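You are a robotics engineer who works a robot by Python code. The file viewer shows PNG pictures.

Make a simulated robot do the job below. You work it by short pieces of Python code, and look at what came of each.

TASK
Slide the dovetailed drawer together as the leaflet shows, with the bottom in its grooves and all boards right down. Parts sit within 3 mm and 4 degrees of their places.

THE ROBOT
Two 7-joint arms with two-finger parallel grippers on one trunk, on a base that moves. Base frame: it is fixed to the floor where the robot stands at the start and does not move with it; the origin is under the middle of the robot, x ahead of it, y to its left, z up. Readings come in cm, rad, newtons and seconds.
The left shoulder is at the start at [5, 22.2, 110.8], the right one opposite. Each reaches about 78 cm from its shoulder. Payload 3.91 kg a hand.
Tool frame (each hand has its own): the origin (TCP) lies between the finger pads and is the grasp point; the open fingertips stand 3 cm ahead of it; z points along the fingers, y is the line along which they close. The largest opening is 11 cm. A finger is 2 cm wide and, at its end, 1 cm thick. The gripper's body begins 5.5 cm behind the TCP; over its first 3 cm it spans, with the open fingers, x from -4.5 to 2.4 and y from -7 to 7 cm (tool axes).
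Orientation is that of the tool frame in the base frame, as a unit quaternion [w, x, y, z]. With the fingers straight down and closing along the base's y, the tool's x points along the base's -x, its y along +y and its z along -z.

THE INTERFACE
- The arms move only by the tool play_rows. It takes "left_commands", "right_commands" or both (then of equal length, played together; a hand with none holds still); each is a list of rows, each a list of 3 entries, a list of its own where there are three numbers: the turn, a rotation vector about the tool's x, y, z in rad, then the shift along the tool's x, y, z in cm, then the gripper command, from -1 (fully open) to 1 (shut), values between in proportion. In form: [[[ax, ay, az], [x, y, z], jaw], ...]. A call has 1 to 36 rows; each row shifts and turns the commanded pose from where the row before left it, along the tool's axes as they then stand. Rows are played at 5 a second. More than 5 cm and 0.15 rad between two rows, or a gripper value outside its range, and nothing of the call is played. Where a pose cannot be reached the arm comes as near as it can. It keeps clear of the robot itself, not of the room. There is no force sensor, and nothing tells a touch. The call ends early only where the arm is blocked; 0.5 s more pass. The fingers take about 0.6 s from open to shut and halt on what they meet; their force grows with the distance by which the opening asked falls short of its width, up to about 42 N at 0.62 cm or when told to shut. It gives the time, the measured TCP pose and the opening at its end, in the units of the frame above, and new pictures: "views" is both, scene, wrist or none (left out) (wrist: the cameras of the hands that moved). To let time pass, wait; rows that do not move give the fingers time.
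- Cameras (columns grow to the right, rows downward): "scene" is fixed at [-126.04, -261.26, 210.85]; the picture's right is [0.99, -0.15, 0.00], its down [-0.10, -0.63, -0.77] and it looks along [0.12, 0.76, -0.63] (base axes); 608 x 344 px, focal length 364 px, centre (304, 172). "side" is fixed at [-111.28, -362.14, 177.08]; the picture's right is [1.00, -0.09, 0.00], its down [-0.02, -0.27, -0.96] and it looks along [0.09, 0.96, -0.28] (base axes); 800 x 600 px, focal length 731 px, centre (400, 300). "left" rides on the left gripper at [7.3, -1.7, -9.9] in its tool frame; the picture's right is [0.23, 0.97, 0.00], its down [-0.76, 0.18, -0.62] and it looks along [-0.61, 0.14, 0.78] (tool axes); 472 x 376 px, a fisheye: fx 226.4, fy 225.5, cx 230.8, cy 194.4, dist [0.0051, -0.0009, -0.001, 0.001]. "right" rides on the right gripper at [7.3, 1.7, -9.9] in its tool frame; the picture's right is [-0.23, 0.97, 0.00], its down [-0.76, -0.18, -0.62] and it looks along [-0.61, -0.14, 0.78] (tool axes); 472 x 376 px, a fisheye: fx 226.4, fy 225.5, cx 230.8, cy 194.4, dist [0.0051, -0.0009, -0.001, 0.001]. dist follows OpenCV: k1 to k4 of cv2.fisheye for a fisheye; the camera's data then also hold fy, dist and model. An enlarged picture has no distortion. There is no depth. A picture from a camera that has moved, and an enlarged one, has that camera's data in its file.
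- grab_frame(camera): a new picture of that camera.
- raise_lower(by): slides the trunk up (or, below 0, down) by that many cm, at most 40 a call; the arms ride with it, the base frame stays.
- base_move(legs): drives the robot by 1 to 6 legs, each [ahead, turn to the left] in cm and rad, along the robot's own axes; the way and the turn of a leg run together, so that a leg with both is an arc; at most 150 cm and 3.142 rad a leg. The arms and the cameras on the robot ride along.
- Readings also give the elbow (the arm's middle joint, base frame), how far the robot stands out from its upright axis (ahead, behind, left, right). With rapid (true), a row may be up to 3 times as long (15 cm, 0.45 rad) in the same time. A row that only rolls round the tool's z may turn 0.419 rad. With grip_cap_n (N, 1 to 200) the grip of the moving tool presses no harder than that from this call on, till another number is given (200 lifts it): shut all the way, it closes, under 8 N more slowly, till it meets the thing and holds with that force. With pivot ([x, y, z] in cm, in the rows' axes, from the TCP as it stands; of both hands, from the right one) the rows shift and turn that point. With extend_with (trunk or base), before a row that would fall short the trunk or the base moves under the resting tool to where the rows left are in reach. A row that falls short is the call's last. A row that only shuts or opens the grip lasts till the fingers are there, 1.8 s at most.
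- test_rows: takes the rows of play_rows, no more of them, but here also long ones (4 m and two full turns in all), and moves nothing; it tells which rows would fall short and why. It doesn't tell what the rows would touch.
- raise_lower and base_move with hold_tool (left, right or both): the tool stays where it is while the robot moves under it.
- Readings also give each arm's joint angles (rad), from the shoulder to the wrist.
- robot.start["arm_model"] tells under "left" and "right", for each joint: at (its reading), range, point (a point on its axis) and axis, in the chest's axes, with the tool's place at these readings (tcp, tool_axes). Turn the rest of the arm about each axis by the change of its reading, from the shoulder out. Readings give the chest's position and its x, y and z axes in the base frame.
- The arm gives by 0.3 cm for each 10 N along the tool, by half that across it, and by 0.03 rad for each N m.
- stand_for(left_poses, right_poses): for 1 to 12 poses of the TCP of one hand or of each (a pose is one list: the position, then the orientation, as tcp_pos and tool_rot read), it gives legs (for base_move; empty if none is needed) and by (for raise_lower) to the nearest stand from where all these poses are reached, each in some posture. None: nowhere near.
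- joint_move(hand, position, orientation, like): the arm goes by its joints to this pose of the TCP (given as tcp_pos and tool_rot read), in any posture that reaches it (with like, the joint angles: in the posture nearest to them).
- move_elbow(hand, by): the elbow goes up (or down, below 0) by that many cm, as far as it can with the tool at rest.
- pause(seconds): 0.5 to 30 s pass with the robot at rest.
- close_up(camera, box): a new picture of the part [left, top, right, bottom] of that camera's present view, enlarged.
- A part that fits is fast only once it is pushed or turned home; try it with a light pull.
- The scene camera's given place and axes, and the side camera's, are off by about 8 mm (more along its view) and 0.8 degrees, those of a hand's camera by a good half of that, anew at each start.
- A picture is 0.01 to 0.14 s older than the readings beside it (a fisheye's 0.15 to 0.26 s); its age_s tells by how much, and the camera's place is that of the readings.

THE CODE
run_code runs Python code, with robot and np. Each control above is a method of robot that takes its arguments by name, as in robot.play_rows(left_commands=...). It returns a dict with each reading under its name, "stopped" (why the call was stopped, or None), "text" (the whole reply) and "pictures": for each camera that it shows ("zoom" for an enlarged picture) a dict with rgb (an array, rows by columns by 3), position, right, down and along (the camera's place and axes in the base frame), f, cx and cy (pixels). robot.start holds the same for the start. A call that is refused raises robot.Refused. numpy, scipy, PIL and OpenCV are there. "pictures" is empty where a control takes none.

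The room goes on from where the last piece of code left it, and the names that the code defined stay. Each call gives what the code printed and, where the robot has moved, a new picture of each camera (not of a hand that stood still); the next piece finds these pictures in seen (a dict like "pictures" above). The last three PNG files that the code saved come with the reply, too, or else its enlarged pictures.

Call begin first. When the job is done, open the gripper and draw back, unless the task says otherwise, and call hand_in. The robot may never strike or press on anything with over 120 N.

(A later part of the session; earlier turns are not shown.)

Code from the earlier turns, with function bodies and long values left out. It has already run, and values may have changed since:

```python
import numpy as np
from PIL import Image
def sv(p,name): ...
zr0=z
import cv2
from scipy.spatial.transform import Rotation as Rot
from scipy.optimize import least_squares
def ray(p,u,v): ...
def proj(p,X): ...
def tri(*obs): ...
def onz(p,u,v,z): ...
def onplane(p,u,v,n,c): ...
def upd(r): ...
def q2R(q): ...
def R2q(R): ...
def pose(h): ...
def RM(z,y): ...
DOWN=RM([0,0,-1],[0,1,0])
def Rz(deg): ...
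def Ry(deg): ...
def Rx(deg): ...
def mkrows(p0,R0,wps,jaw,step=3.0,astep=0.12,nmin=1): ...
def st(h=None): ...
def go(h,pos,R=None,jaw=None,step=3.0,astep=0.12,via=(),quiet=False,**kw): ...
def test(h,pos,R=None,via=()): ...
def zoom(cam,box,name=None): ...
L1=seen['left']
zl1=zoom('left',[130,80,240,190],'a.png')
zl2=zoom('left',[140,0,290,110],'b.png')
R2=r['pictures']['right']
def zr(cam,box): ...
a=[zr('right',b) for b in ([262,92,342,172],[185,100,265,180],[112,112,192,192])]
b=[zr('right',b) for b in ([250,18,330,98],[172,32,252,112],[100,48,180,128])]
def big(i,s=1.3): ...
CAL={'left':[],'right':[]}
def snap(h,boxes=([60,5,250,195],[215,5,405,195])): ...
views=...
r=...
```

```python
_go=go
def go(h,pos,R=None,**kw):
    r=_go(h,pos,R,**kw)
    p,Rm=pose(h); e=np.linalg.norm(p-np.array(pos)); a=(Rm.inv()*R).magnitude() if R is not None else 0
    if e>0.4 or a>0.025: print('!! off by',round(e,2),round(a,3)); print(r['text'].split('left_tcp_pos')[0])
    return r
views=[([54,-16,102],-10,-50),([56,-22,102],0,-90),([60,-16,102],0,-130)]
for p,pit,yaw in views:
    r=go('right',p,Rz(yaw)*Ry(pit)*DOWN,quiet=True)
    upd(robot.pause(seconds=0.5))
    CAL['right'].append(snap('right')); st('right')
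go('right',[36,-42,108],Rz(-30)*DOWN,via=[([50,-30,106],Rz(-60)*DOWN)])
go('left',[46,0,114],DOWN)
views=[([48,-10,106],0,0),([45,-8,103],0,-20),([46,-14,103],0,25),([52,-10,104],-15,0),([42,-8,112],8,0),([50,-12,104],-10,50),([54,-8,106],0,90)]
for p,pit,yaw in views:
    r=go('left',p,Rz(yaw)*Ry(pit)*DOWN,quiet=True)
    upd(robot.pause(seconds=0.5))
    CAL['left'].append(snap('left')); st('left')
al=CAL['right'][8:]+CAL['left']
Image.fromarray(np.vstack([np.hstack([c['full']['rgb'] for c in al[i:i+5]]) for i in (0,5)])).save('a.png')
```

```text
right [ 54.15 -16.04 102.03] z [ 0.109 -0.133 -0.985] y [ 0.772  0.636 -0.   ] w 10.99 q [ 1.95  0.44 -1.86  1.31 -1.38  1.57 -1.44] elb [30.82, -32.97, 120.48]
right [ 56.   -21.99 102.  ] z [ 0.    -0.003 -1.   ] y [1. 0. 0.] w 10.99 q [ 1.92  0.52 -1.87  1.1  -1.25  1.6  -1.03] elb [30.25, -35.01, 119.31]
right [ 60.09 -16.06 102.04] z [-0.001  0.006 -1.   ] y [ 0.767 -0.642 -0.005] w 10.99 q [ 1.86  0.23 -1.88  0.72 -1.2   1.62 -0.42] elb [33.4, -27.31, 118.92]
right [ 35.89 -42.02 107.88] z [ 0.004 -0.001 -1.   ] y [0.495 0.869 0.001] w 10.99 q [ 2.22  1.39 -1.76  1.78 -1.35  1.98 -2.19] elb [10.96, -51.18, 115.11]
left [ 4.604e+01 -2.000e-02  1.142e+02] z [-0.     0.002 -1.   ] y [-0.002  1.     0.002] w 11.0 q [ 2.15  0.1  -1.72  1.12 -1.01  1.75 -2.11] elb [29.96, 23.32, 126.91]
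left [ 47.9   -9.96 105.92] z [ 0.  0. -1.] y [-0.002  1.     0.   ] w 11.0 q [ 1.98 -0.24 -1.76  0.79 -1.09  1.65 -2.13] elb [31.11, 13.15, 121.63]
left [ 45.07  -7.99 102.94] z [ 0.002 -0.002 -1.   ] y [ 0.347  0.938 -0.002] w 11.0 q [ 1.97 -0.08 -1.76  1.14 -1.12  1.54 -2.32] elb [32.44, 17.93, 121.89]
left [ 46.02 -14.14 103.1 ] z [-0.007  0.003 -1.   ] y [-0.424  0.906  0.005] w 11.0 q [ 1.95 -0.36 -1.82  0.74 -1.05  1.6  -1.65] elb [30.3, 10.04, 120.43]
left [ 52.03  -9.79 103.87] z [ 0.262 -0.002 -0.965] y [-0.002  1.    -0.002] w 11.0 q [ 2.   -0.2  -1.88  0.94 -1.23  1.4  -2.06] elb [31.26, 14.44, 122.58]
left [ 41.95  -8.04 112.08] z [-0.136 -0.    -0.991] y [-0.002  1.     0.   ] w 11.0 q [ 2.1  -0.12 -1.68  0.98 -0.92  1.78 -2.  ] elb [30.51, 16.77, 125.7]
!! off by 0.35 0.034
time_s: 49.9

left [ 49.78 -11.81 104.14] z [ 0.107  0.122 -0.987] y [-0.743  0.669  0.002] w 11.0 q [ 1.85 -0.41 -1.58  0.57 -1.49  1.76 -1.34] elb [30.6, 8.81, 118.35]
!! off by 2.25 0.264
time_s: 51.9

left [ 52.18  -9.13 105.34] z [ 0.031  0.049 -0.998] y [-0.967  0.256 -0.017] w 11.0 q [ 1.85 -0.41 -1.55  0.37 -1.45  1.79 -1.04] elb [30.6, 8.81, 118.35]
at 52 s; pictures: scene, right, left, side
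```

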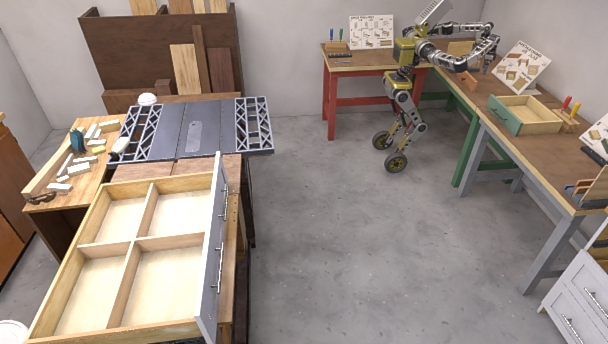

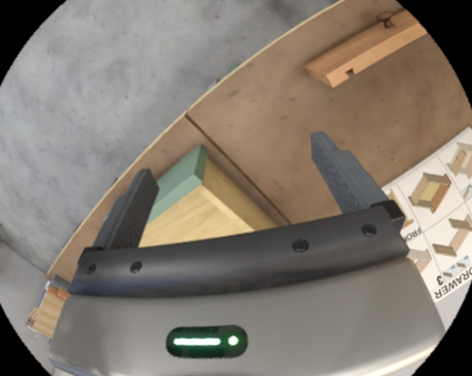

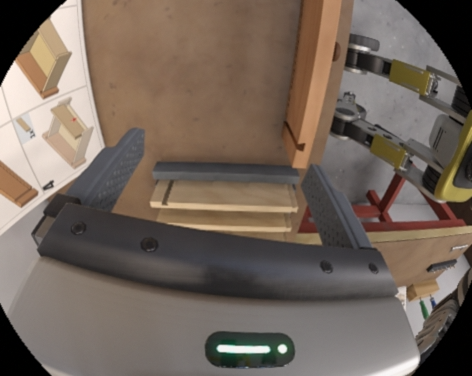

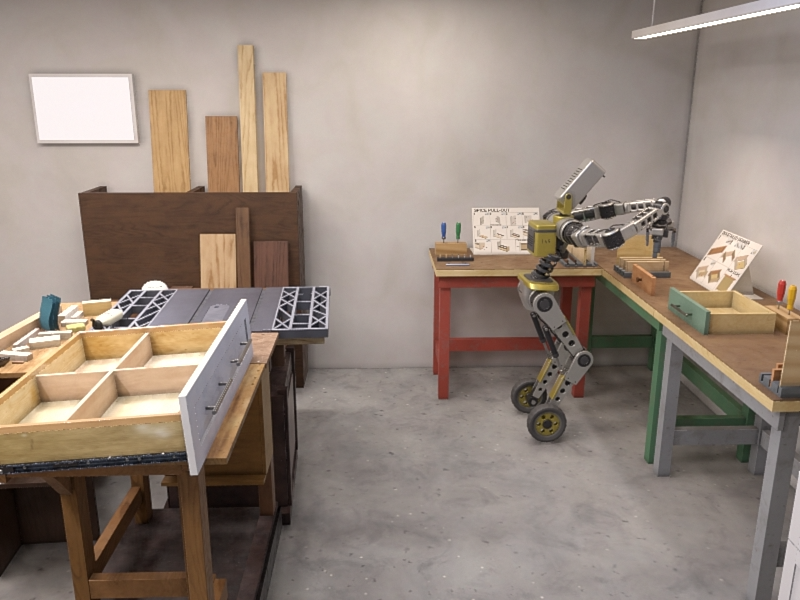

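```python
MOUNT={'left':np.zeros(6),'right':np.zeros(6)}
def fix(p,h,m=None):
    m=MOUNT[h] if m is None else m
    q=dict(p); A=np.c_[p['right'],p['down'],p['along']]
    U,_,Vt=np.linalg.svd(A);A=U@Vt
    q['position']=np.array(p['position'])+A@m[3:]; B=A@Rot.from_rotvec(m[:3]).as_matrix()
    q['right'],q['down'],q['along']=B[:,0],B[:,1],B[:,2]; return q
def projN(p,X):
    d=np.asarray(X,float)-p['position']; x,y,z=d@p['right'],d@p['down'],d@p['along']
    if p.get('model')=='fisheye':
        r=np.maximum(np.hypot(x,y),1e-9); th=np.arctan2(r,z); k=p['dist']; td=th*(1+k[0]*th**2+k[1]*th**4+k[2]*th**6+k[3]*th**8)
        return np.stack([p['cx']+p['f']*td*x/r,p['cy']+p['fy']*td*y/r],-1)
    z=np.where(z>0.1,z,1e-6)
    return np.stack([p['cx']+p['f']*x/z,p['cy']+p['f']*y/z],-1)
def ortho(p,O,U,V,nu,nv,res):
    uu,vv=np.meshgrid(np.arange(nu)*res,np.arange(nv)*res)
    X=np.array(O,float)+uu[...,None]*np.array(U,float)+vv[...,None]*np.array(V,float)
    m=projN(p,X).astype(np.float32)
    im=cv2.remap(np.ascontiguousarray(p['rgb']),m[...,0],m[...,1],cv2.INTER_CUBIC)
    H,W=p['rgb'].shape[:2]
    ok=(m[...,0]>2)&(m[...,0]<W-3)&(m[...,1]>2)&(m[...,1]<H-3)
    return im,ok
res=0.05;O=np.array([46,-38,80.]);nu,nv=int(30/res),int(42/res)
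OR=[]
for h in CAL:
    for i,c in enumerate(CAL[h]):
        for j,z in enumerate(c['z']):
            im,ok=ortho(z,O,[1,0,0],[0,1,0],nu,nv,res)
            f=im.astype(np.float32); g=np.log(f.sum(2)+10)
            hp=cv2.GaussianBlur(g,(0,0),1.5)-cv2.GaussianBlur(g,(0,0),8)
            ok&=(f[...,0]>f[...,2]*1.25)&(f[...,0]<185)
            OR.append(dict(h=h,i=i,j=j,z=z,im=im,ok=ok,hp=hp))
t=[np.clip(128+o['hp']*2500,0,255)*o['ok'] for o in OR[:4]+OR[22:24]]
Image.fromarray(np.hstack(t).astype(np.uint8)).resize((1800,420)).save('a.png')
z=CAL['right'][0]['z'][0]; print({k:v for k,v in z.items() if k!='rgb'}); sv(z,'b.png')
```

```text
{'position': array([ 42.67, -14.32, 115.96]), 'right': array([ 0.2363,  0.9717, -0.0019]), 'down': array([ 0.7601, -0.1835,  0.6233]), 'along': array([ 0.6053, -0.1487, -0.782 ]), 'f': 209.1, 'cx': 448.3, 'cy': 448.3, 'age_s': 0.184}
at 52 s; pictures: a.png, b.png
```

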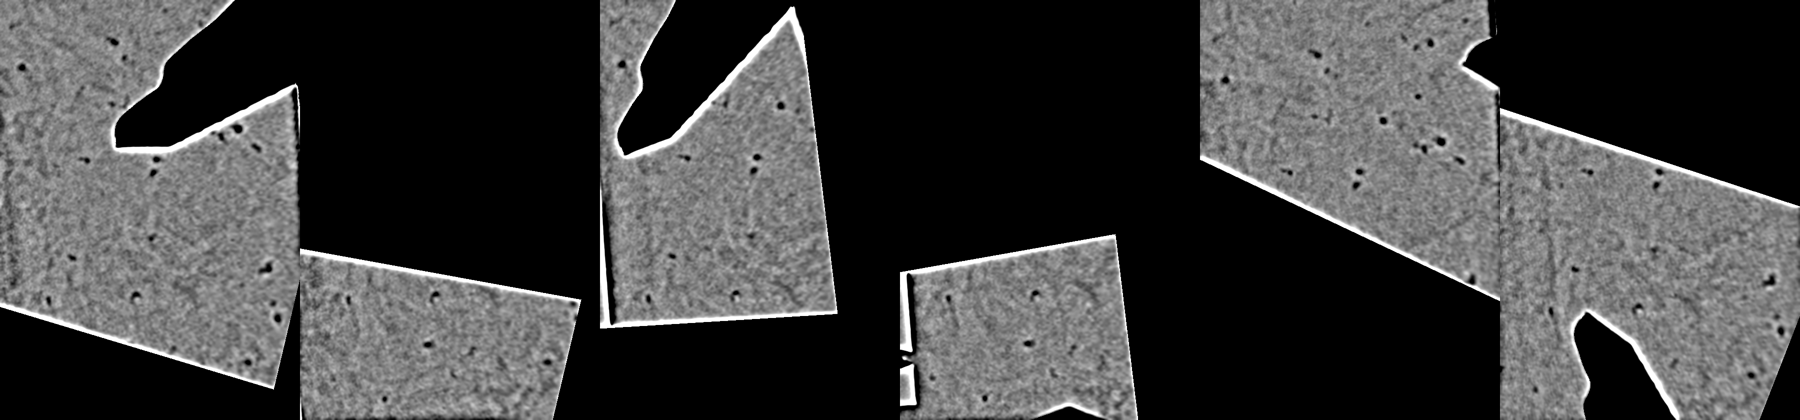

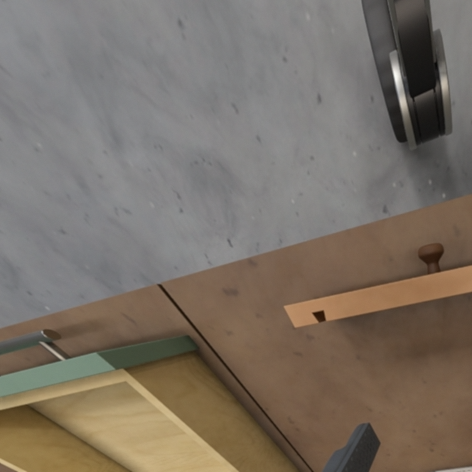

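```python
from scipy import ndimage as ndi
def spots(o,thr=0.018):
    f=o['im'].astype(np.float32); g=np.log(f.sum(2)+10)
    d=cv2.GaussianBlur(g,(0,0),4)-cv2.GaussianBlur(g,(0,0),10)
    ok=ndi.binary_erosion(o['ok'],iterations=26,border_value=1)
    mn=(d==ndi.minimum_filter(d,15))&(d<-thr)&ok
    out=[]
    for v,u in zip(*np.nonzero(mn)):
        if not(8<u<nu-9 and 8<v<nv-9): continue
        du=0.5*(d[v,u-2]-d[v,u+2])/(d[v,u-2]-2*d[v,u]+d[v,u+2])*2; dv=0.5*(d[v-2,u]-d[v+2,u])/(d[v-2,u]-2*d[v,u]+d[v+2,u])*2
        X=O+np.array([u+du,v+dv,0])*res
        if X[0]<49: continue
        out.append((X,-d[v,u]))
    return out
obs=[]
for o in OR:
    for X,s in spots(o):
        obs.append(dict(h=o['h'],i=o['i'],z=o['z'],X=X,s=s,uv=projN(o['z'],X)))
print(len(obs))
im=np.full((nv,nu,3),255,np.uint8)
for b in obs:
    cv2.circle(im,tuple(int(a) for a in (b['X'][:2]-O[:2])/res),2,(255,0,0) if b['h']=='right' else (0,0,255),-1)
Image.fromarray(im).save('a.png')
```

```text
637
at 52 s; pictures: a.png
```

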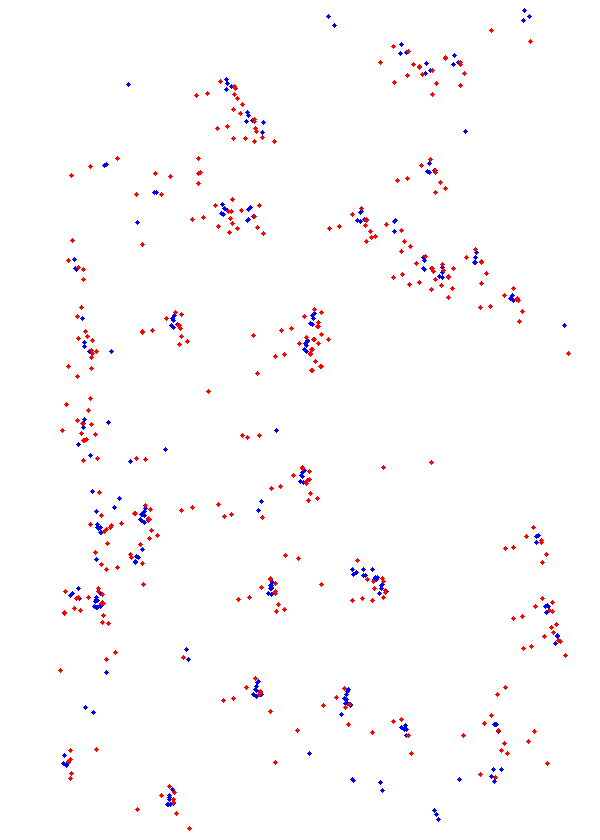

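```python
from scipy.spatial import cKDTree
keys=sorted({(b['h'],b['i']) for b in obs})
ref=np.array([b['X'][:2] for b in obs if b['h']=='left' and b['s']>0.024])
def cluster(P,r,nmin):
    T=cKDTree(P);cnt=np.array([len(a) for a in T.query_ball_point(P,r)]);used=np.zeros(len(P),bool);C=[]
    for i in np.argsort(-cnt):
        if used[i]:continue
        m=[j for j in T.query_ball_point(P[i],r) if not used[j]]
        if len(m)>=nmin: C.append(P[m].mean(0)); used[T.query_ball_point(P[i],r*1.3)]=True
    return np.array(C)
LM=cluster(ref,0.45,3);print(len(LM))
T=cKDTree(LM)
for k in keys:
    B=[b for b in obs if (b['h'],b['i'])==k];P=np.array([b['X'][:2] for b in B])
    best=max(((np.exp(-(T.query(P+[dx,dy])[0]/0.3)**2).sum(),dx,dy) for dx in np.arange(-2.5,2.5,.1) for dy in np.arange(-2.5,2.5,.1)))
    d,ix=T.query(P+best[1:])
    for b,dd,ii in zip(B,d,ix): b['lm']=ii if dd<0.45 else -1
def solve(LM,x0=None,sp=0.03,sr=0.0015):
    G=[b for b in obs if b['lm']>=0]
    grp={}
    for b in G: grp.setdefault(id(b['z']),[]).append(b)
    nk=len(keys)
    def resid(x):
        m={'left':x[:6],'right':x[6:12]};z0=x[12];pv=x[13:13+6*nk].reshape(nk,6);L=x[13+6*nk:].reshape(-1,2);out=[]
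        for g in grp.values():
            b=g[0];k=keys.index((b['h'],b['i']));c=fix(b['z'],None,m[b['h']]+pv[k])
            X=np.c_[L[[a['lm'] for a in g]],np.full(len(g),z0)]
            e=(projN(c,X)-np.array([a['uv'] for a in g]))
            # convert to metres on bench approx
            dep=(X-c['position'])@c['along']
            out.append((e*(dep/c['f'])[:,None]/0.03).ravel())
        out.append((pv/np.array([sr]*3+[sp]*3)).ravel())
        out.append(np.r_[x[:6],x[6:12]]/np.array(([0.02]*3+[1]*3)*2))
        return np.concatenate(out)
    if x0 is None: x0=np.r_[np.zeros(12),80,np.zeros(6*nk),LM.ravel()]
    s=least_squares(resid,x0,loss='soft_l1',x_scale='jac',max_nfev=30)
    return s,nk,len(G)
s,nk,n=solve(LM);x=s.x
np.set_printoptions(suppress=True,precision=4,linewidth=160)
print(n,x[:6],x[6:12],x[12],np.median(abs(s.fun[:2*n])))
for it in range(2):
    MOUNT={'left':x[:6],'right':x[6:12]};ZB=x[12];pv=x[13:13+6*nk].reshape(nk,6)
    for b in obs:
        c=fix(b['z'],None,MOUNT[b['h']]+pv[keys.index((b['h'],b['i']))]);o,d=ray(c,*b['uv']);b['Y']=(o+d*(ZB-o[2])/d[2])[:2]
    LM=cluster(np.array([b['Y'] for b in obs]),0.2,5);T=cKDTree(LM)
    for b in obs:
        d,i=T.query(b['Y']);b['lm']=i if d<0.18 else -1
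    s,nk,n=solve(LM,np.r_[x[:13+6*nk],LM.ravel()]);x=s.x
    print(len(LM),n,x[:6],x[6:12],x[12],np.median(abs(s.fun[:2*n])))
MOUNT={'left':x[:6],'right':x[6:12]};ZB=x[12];pv=x[13:13+6*nk].reshape(nk,6);LM=x[13+6*nk:].reshape(-1,2)
print(pv);cov=np.linalg.inv(s.jac.T@s.jac);print(np.sqrt(np.diag(cov))[:13])
```

```text
25
371 [-0.0006  0.0059  0.0017  0.0965  0.3078  0.2983] [ 0.0058  0.0028  0.0054  0.086   0.169  -0.1695] 82.08374997592173 0.35728921399957453
43 516 [-0.0002  0.0055  0.0019  0.0878  0.392   0.266 ] [ 0.0062  0.0031  0.0059  0.0676  0.257  -0.1961] 82.25545467415023 0.46308366888851815
43 516 [-0.0002  0.0055  0.0019  0.0878  0.392   0.266 ] [ 0.0062  0.0031  0.0059  0.0676  0.257  -0.1961] 82.25545529422139 0.4630838198347176
[[ 0.0011 -0.0008  0.0009 -0.004  -0.0105 -0.07  ]
 [-0.0018 -0.0003  0.0004 -0.005   0.0176 -0.004 ]
 [-0.0012  0.0007 -0.0007  0.0265  0.0282  0.0019]
 [ 0.0009  0.0001  0.0003  0.0058 -0.0374  0.0295]
 [ 0.0011  0.0022 -0.0005  0.012  -0.0071  0.0102]
 [-0.0012 -0.0003 -0.0023 -0.0192  0.0125 -0.0152]
 [ 0.0004 -0.0006  0.0013 -0.0126 -0.0069  0.0141]
 [ 0.0018  0.0016 -0.0002  0.0054 -0.0354  0.0247]
 [ 0.001  -0.0005 -0.0028 -0.0003 -0.0074 -0.0006]
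 [-0.0002 -0.0002  0.0007 -0.0052  0.0072  0.0032]
 [ 0.0005  0.0006  0.0008 -0.0036 -0.0387  0.0012]
 [ 0.0002 -0.0011 -0.0016 -0.0332  0.0046  0.0497]
 [-0.0007  0.0003  0.0021 -0.0031 -0.0082  0.0019]
 [ 0.0003 -0.0003 -0.0005 -0.0045 -0.003  -0.0001]
 [-0.0013  0.001  -0.0003  0.0205  0.0513 -0.0567]
 [-0.0012 -0.0005  0.001  -0.0064  0.0364 -0.024 ]
 [ 0.0006 -0.0009  0.0004  0.0024 -0.0166 -0.0131]
 [-0.0008  0.0005 -0.0003  0.0282  0.0243  0.0069]]
[0.0012 0.0017 0.0017 0.047  0.1027 0.1    0.0009 0.0015 0.0016 0.0365 0.1048 0.0968 0.1795]
at 52 s; pictures: none, as the robot has not moved
```

```python
def grid(im,O2,res,stepcm=1.0,lab=True,col=(0,255,255)):
    im=np.ascontiguousarray(im).copy();H,W=im.shape[:2];ov=im.copy()
    a=np.ceil(O2[0]/stepcm)*stepcm
    while (a-O2[0])/res<W:
        u=int(round((a-O2[0])/res));cv2.line(ov,(u,0),(u,H),col,1)
        if lab: cv2.putText(im,'%g'%round(a,2),(u+2,12),0,0.38,(255,255,255),1);cv2.putText(ov,'%g'%round(a,2),(u+2,12),0,0.38,(255,255,255),1)
        a+=stepcm
    a=np.ceil(O2[1]/stepcm)*stepcm
    while (a-O2[1])/res<H:
        v=int(round((a-O2[1])/res));cv2.line(ov,(0,v),(W,v),col,1)
        if lab: cv2.putText(im,'%g'%round(a,2),(2,v-2),0,0.38,(255,255,255),1);cv2.putText(ov,'%g'%round(a,2),(2,v-2),0,0.38,(255,255,255),1)
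        a+=stepcm
    return cv2.addWeighted(im,0.7,ov,0.3,0)
def topv(p,x0,x1,y0,y1,z,res=0.02,g=1.0):
    # columns = y, rows = x
    im,ok=ortho(p,[x0,y0,z],[0,1,0],[1,0,0],int((y1-y0)/res),int((x1-x0)/res),res)
    return grid(im,(y0,x0),res,g) if g else im
def cv(h,i,j=None):
    c=CAL[h][i];return fix(c['full'] if j is None else c['z'][j],None,MOUNT[h]+pv[keys.index((h,i))])
rows=[topv(cv(h,i),41,47,-33,2,91.2,0.022) for h,i in [('right',0),('right',1),('right',2),('left',1),('left',6)]]
Image.fromarray(np.vstack(rows)).save('a.png')
```

```text
at 52 s; pictures: a.png
```

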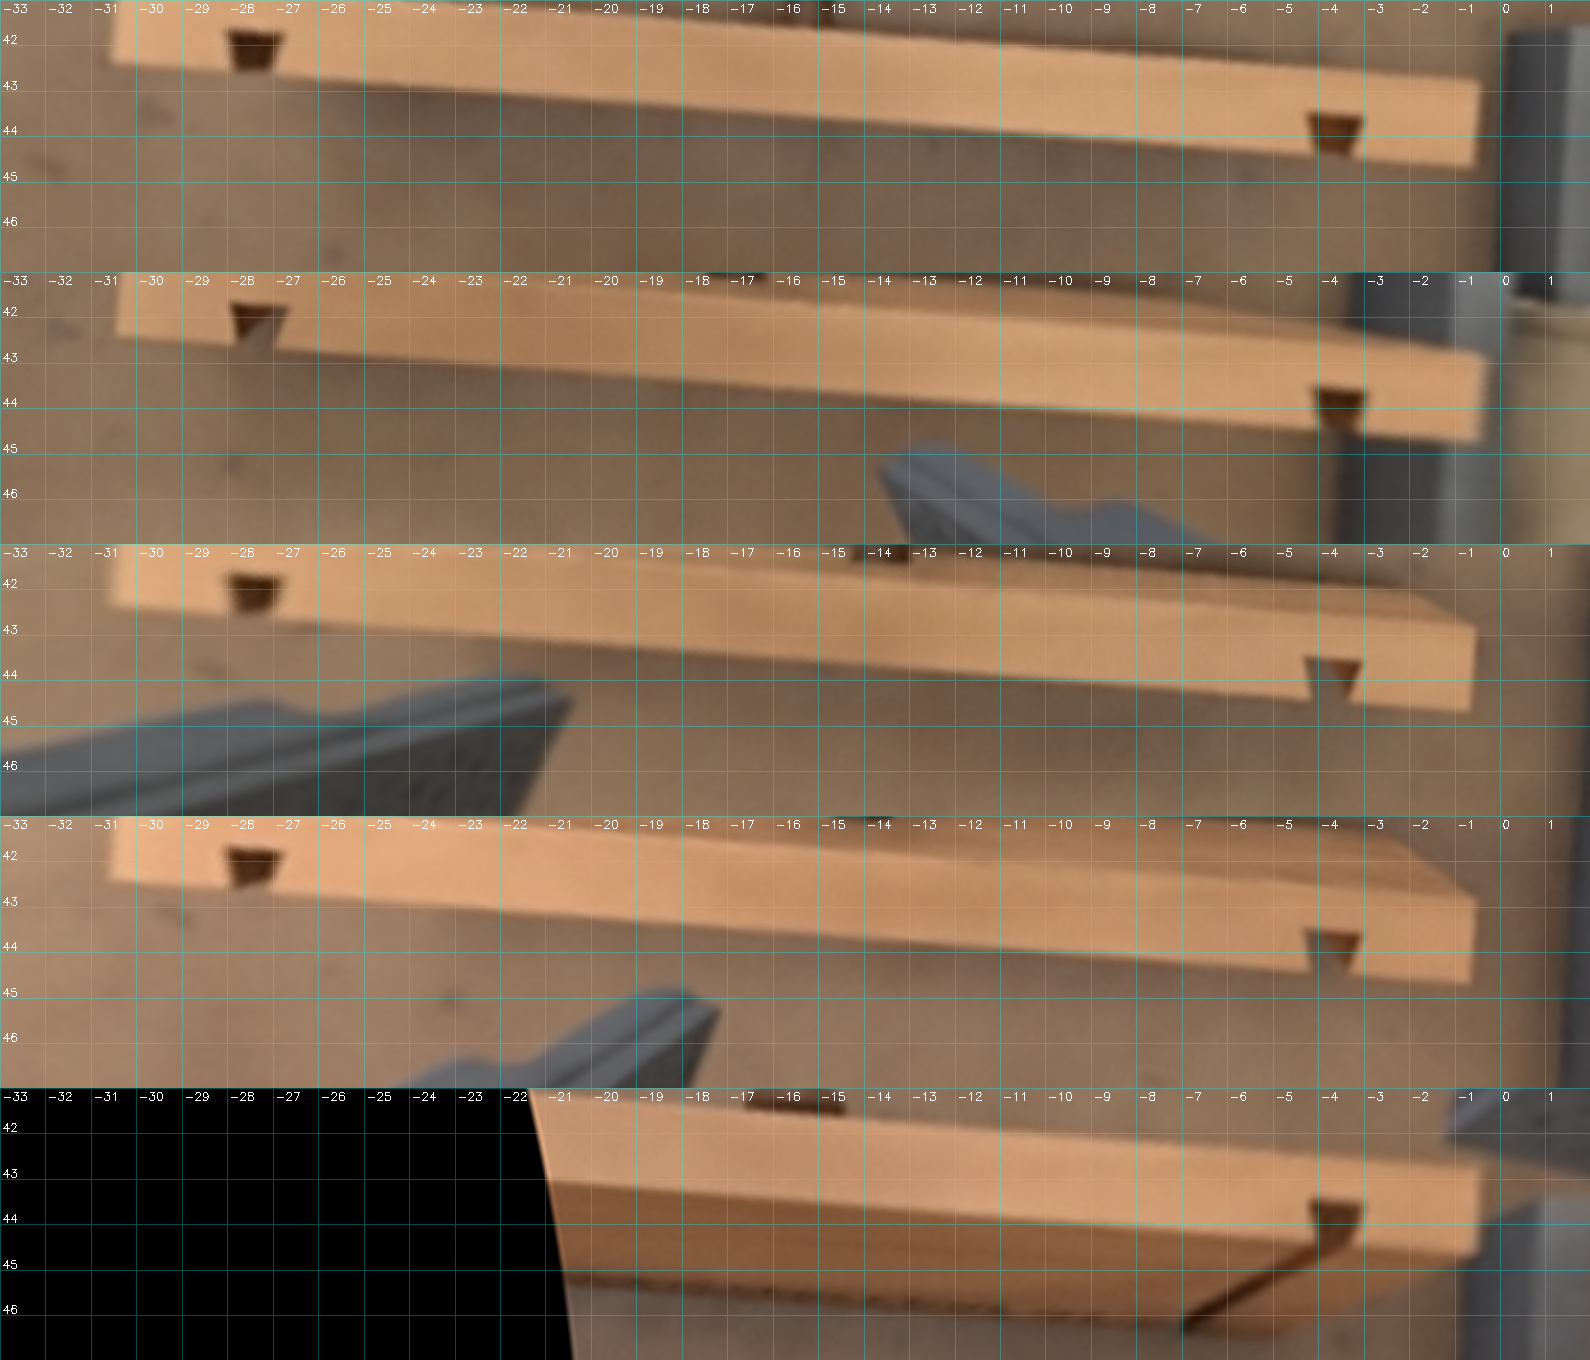

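```python
def look(h):
    f=robot.grab_frame(camera=h); upd(f); p=f['pictures'][h]
    return fix(p,h) if h in MOUNT else p
def zat(h,X,hw=40,full=None):
    p=full if full is not None else look(h)
    u,v=projN(p,np.array(X,float));H,W=p['rgb'].shape[:2]
    u=np.clip(u,hw,W-hw);v=np.clip(v,hw,H-hw)
    z=zoom(h,[u-hw,v-hw,u+hw,v+hw]); return fix(z,h) if h in MOUNT else z
go('left',[45,2,108],DOWN,via=[([48,-4,108],Rz(40)*DOWN)])
RV=[]
for p,pit in [([45,11,104],0),([56,11,106],0),([42,22,114],0)]:
    go('left',p,Ry(pit)*DOWN,via=[([50,11,114],DOWN)] if p[1]>20 else ())
    upd(robot.pause(seconds=0.5));f=look('left')
    d=dict(full=f)
    for nm,X in dict(n1=[43,6.5,91],n2=[43,11.5,91],n3=[43,16.5,91],f1=[64,6.5,91],f2=[64,12,91],f3=[64,16.5,91],b0=[44,23,102],b1=[66,23,102]).items():
        d[nm]=zat('left',X,40,f)
    RV.append(d)
Image.fromarray(np.hstack([d['full']['rgb'] for d in RV])).save('a.png')
Image.fromarray(np.hstack([topv(d['full'],40,70,3,20,91.0,0.03) for d in RV])).save('b.png')
```

```text
left [ 45.07   1.76 107.92] z [ 0.004  0.002 -1.   ] y [0.004 1.    0.002] w 11.0 q [ 1.9   0.24 -1.48  1.39 -1.29  1.78 -1.95] elb [33.0, 27.16, 120.38]
left [ 44.75  11.02 103.98] z [-0.006 -0.    -1.   ] y [-0.006  1.     0.   ] w 11.0 q [ 1.82  0.53 -1.5   1.62 -1.34  1.75 -2.02] elb [30.85, 35.44, 117.66]
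left [ 55.88  10.98 106.1 ] z [-0.002  0.    -1.   ] y [ 0.002  1.    -0.   ] w 11.0 q [ 1.82  0.25 -1.52  0.93 -1.44  1.8  -2.44] elb [33.48, 27.53, 118.07]
left [ 42.1   22.09 113.9 ] z [ 0.002 -0.002 -1.   ] y [ 0.002  1.    -0.002] w 11.0 q [ 2.2   0.79 -1.7   1.63 -1.11  1.86 -2.27] elb [23.23, 42.05, 124.13]
at 61 s; pictures: scene, left, side, a.png, b.png
```

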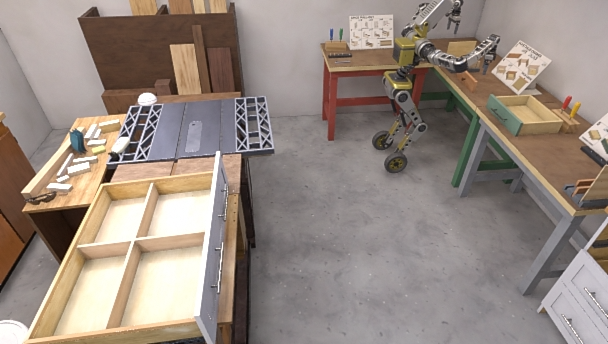

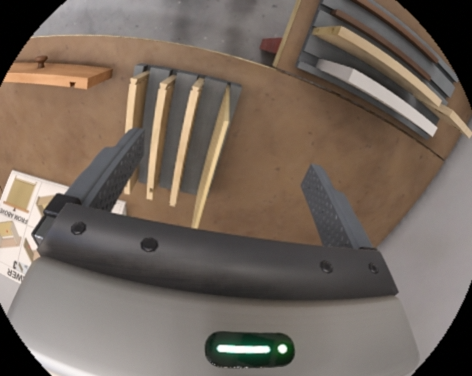

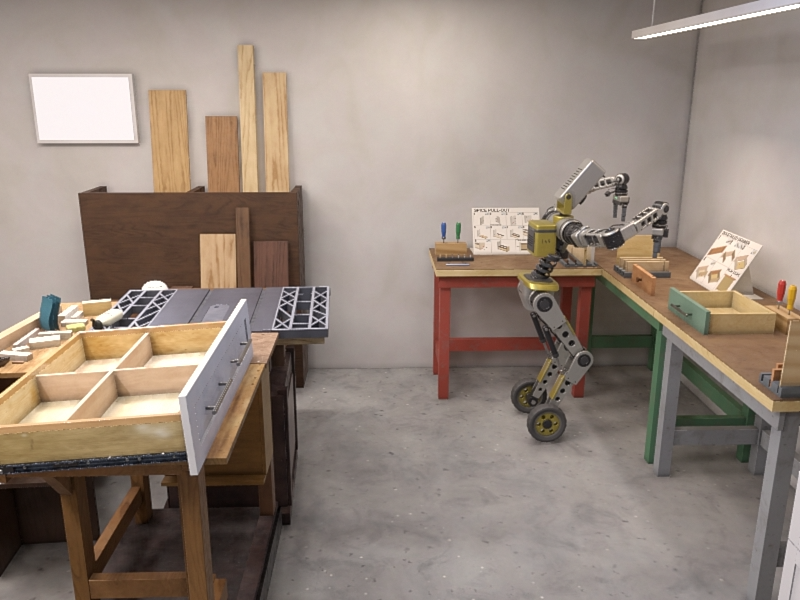

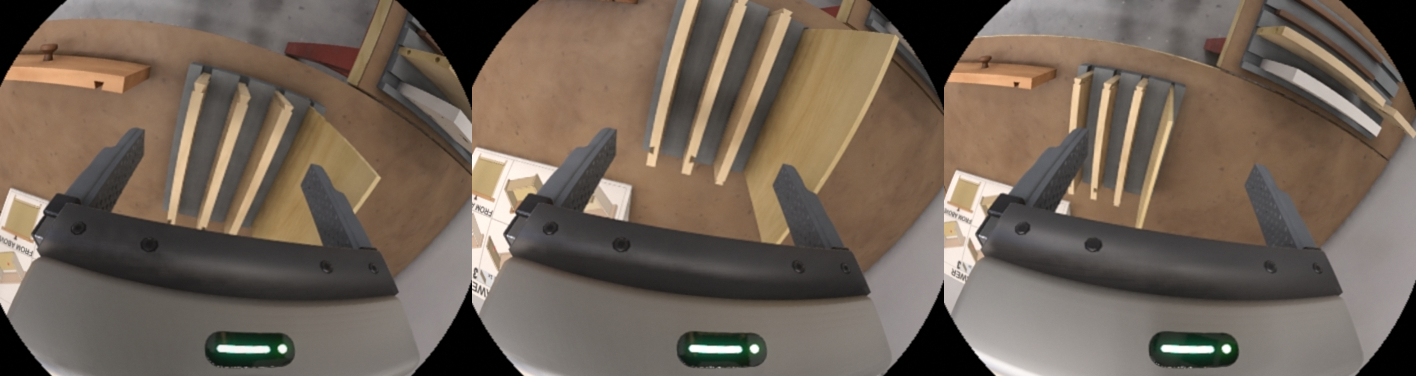

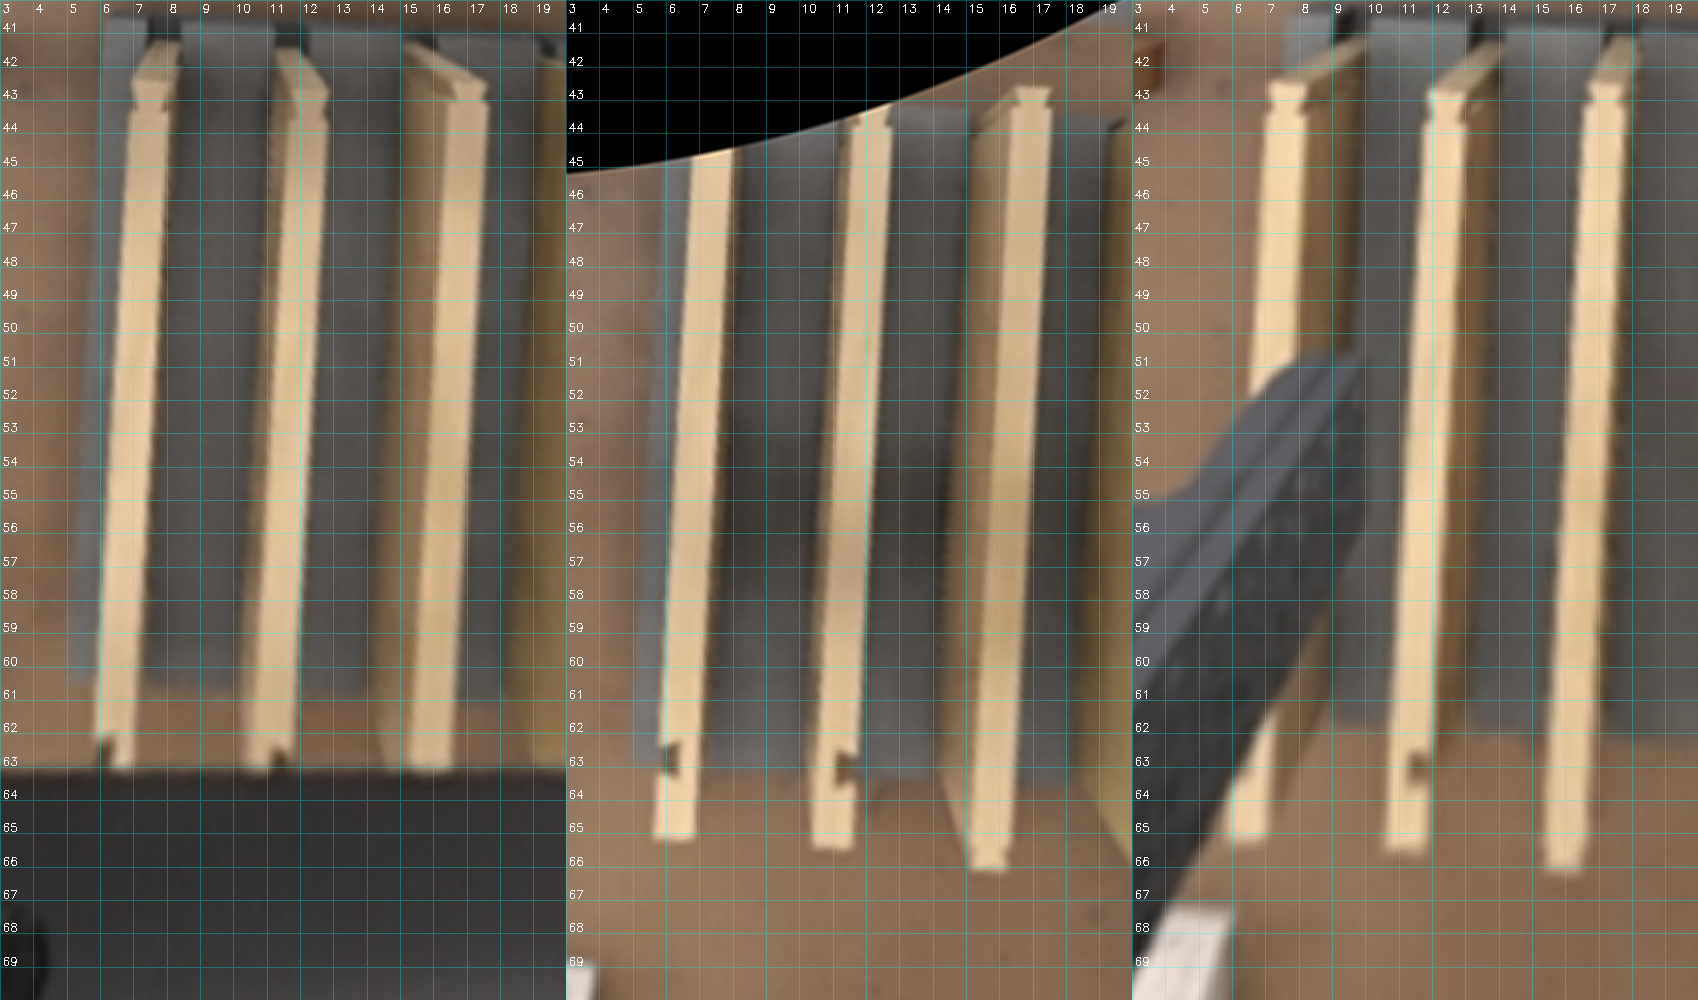

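```python
a=[topv(RV[0]['n1'],41,45,5.5,9.5,91.05,0.01,0.5),topv(RV[0]['n2'],41,45,10,14,91.05,0.01,0.5),topv(RV[0]['n3'],41,45,15,19,91.05,0.01,0.5),topv(RV[2]['n3'],41,45,15,19,91.05,0.01,0.5)]
b=[topv(RV[1]['f1'],61.5,66.5,4.5,8.5,91.05,0.01,0.5),topv(RV[1]['f2'],61.5,66.5,9,13,91.05,0.01,0.5),topv(RV[1]['f3'],61.5,66.5,14,18,91.05,0.01,0.5),topv(RV[2]['f3'],61.5,66.5,14,18,91.05,0.01,0.5)]
Image.fromarray(np.vstack([np.hstack(a),np.hstack(b)])).save('a.png')
Image.fromarray(np.hstack([RV[0]['n1']['rgb'],RV[0]['n3']['rgb'],RV[2]['b0']['rgb'],RV[2]['b1']['rgb']])).save('b.png')
```

```text
at 61 s; pictures: a.png, b.png
```

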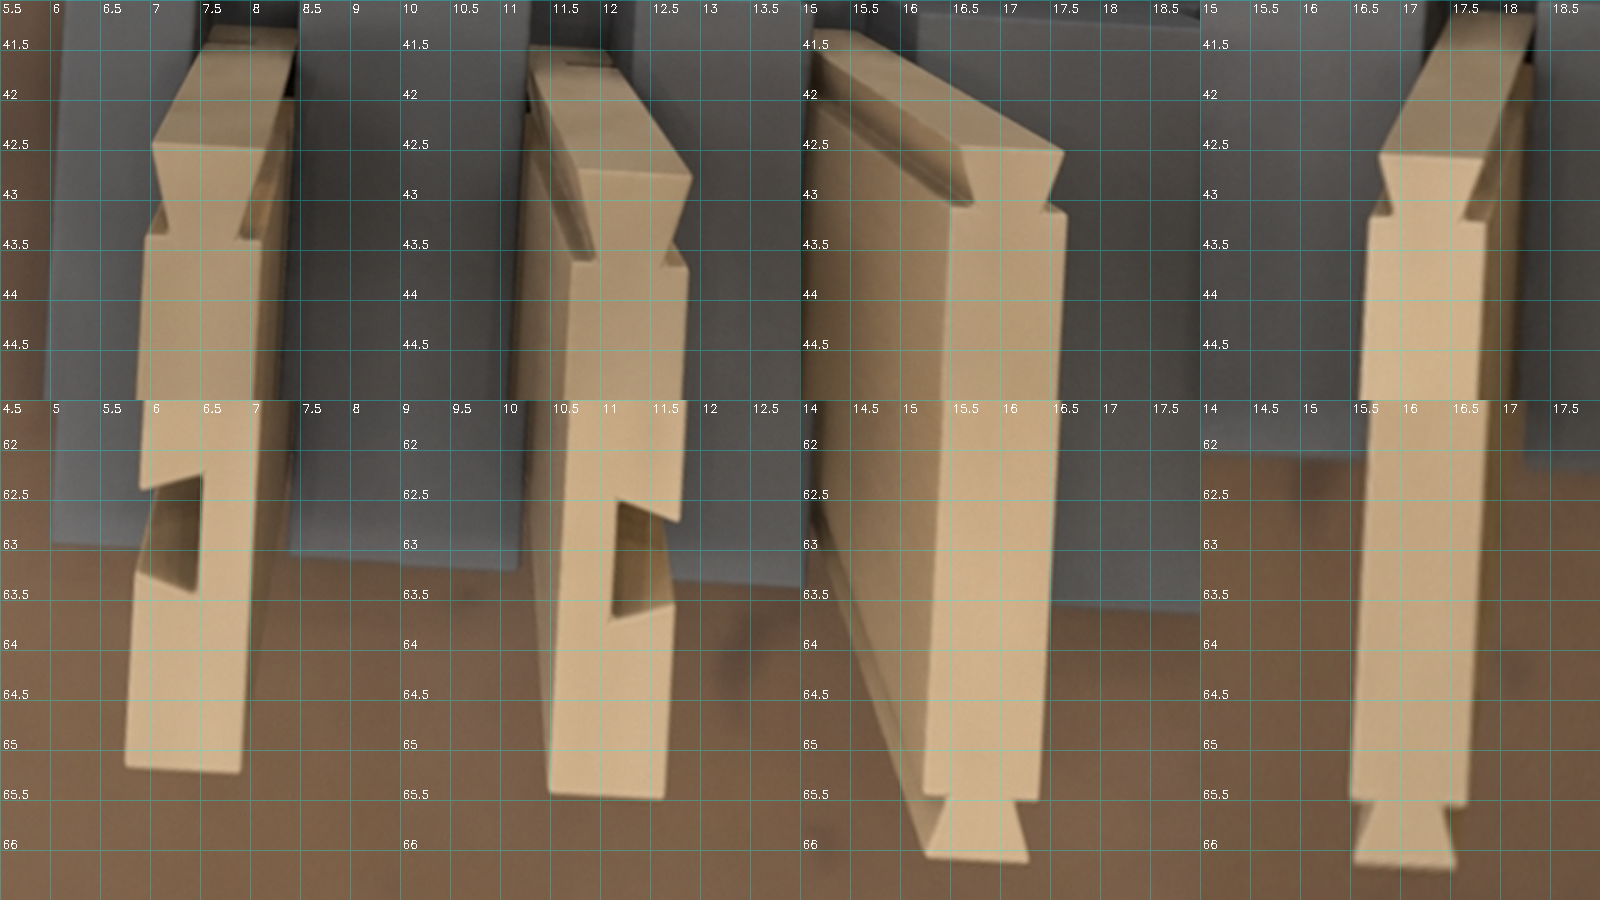

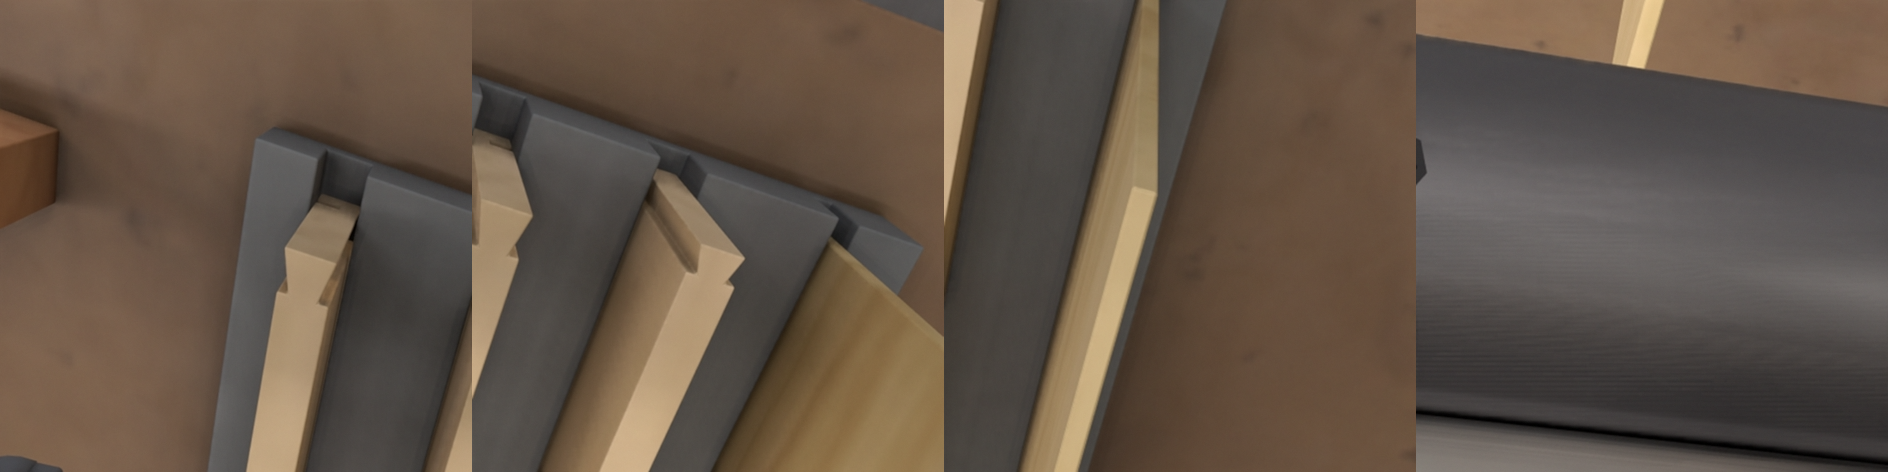

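```python
Image.fromarray(topv(cv('right',6),28,85,-62,30,ZB,0.07,5)).save('a.png')
Image.fromarray(np.vstack([topv(cv(h,i),31,39,-36,2,ZB,0.025,1) for h,i in [('right',6),('right',1),('left',4)]])).save('b.png')
f=RV[2]['full']
print(tri((RV[2]['b0'],201,189),(RV[0]['full'],378,178),(RV[1]['full'],424,35)))
print(tri((fix(L1,'left'),224,186),(RV[2]['full'],195,228)), tri((fix(zl1,'left'),405,465),(fix(zl2,'left'),467,44))) 
```

```text
(array([ 42.88,  21.96, 102.22]), [0.11, 0.09, 0.18])
(array([77.46, 22.22, 86.1 ]), [0.88, 0.88]) (array([ 48.98,  17.56, 125.92]), [0.0, 0.0])
at 61 s; pictures: a.png, b.png
```

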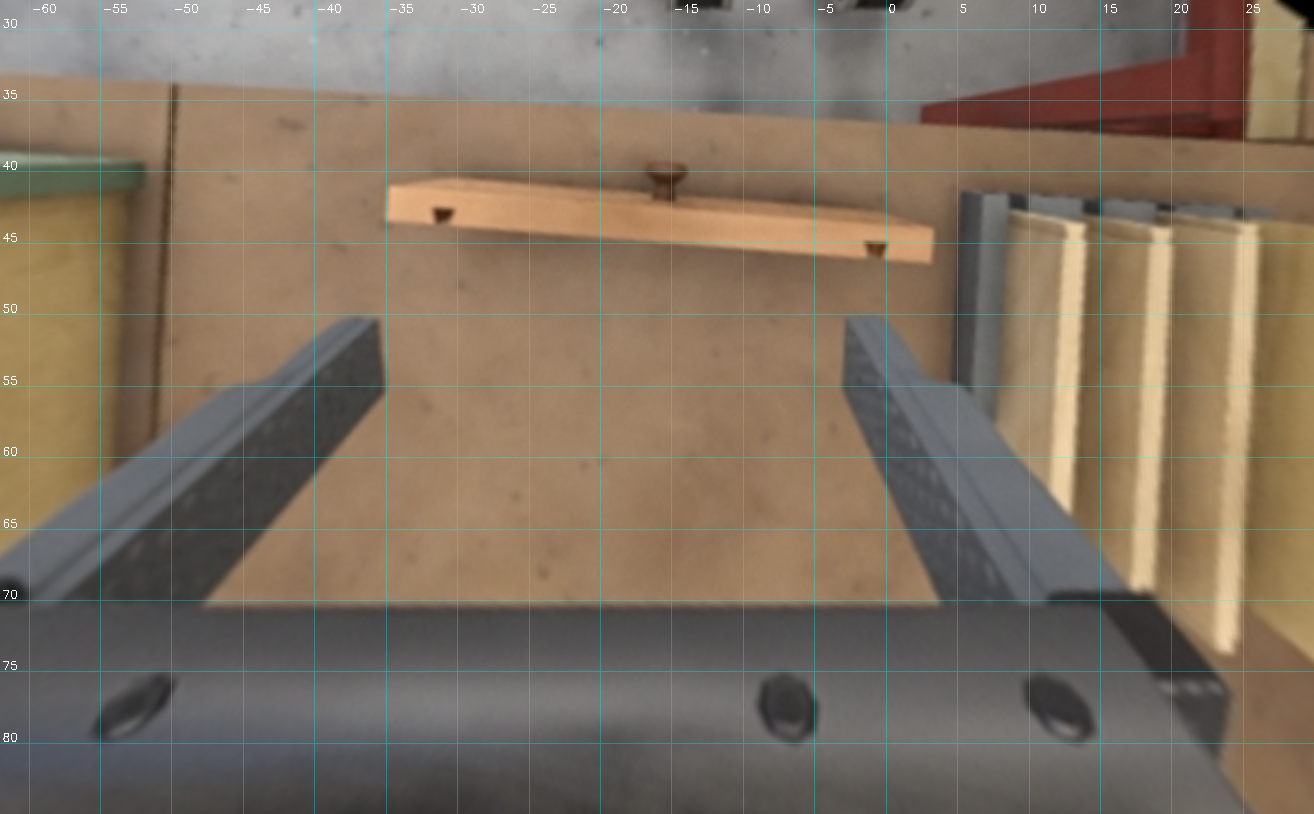

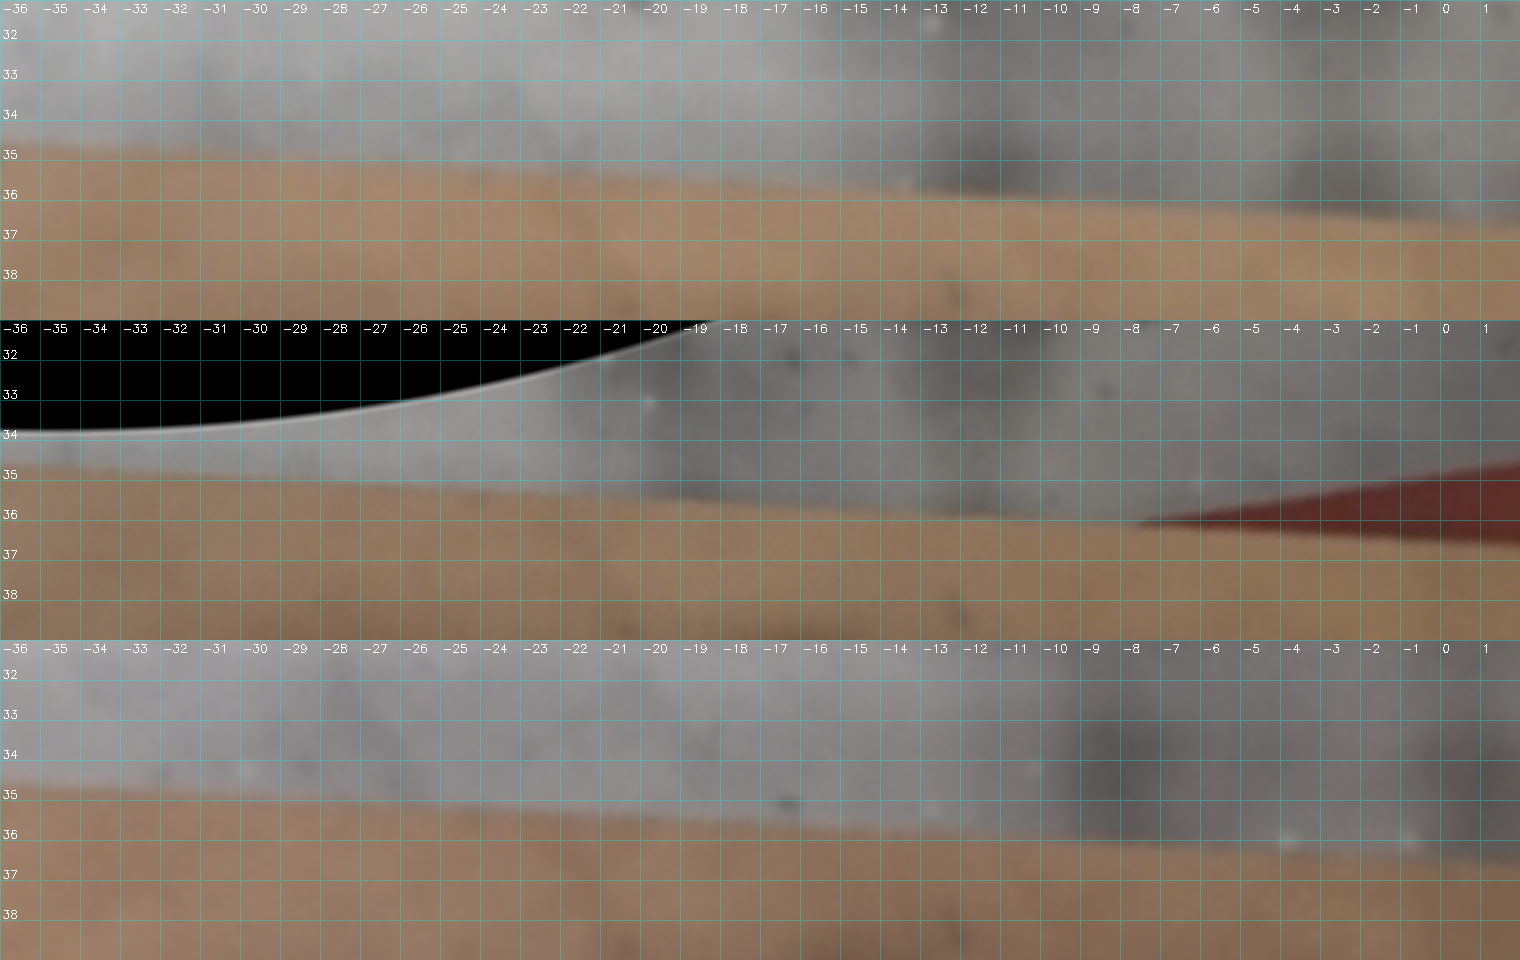

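```python
def jw(w): return 1-2*w/11.0
Rg=Rz(-94.3)*DOWN
go('right',[42.6,-15.5,100],Rg,jaw=jw(5),via=[([42,-30,106],Rz(-60)*DOWN)])
test('right',[56.9,-16,91.7],Rz(-270)*DOWN,via=[([42.6,-15.5,91.7],Rg),([42.6,-15.5,95],Rg),([50,-16,95],Rz(-180)*DOWN),([56.9,-16,95],Rz(-270)*DOWN)])
f=look('right')
Image.fromarray(topv(f,38,48,-33,2,91.25,0.025)).save('a.png')
```

```text
right [ 42.68 -15.44 100.07] z [ 0.001 -0.004 -1.   ] y [ 0.997 -0.083  0.002] w 4.98 q [ 2.05  0.68 -1.9   1.82 -1.23  1.48 -0.43] elb [26.97, -39.42, 120.99]
every row is in reach
at 64 s; pictures: scene, right, side, a.png
```

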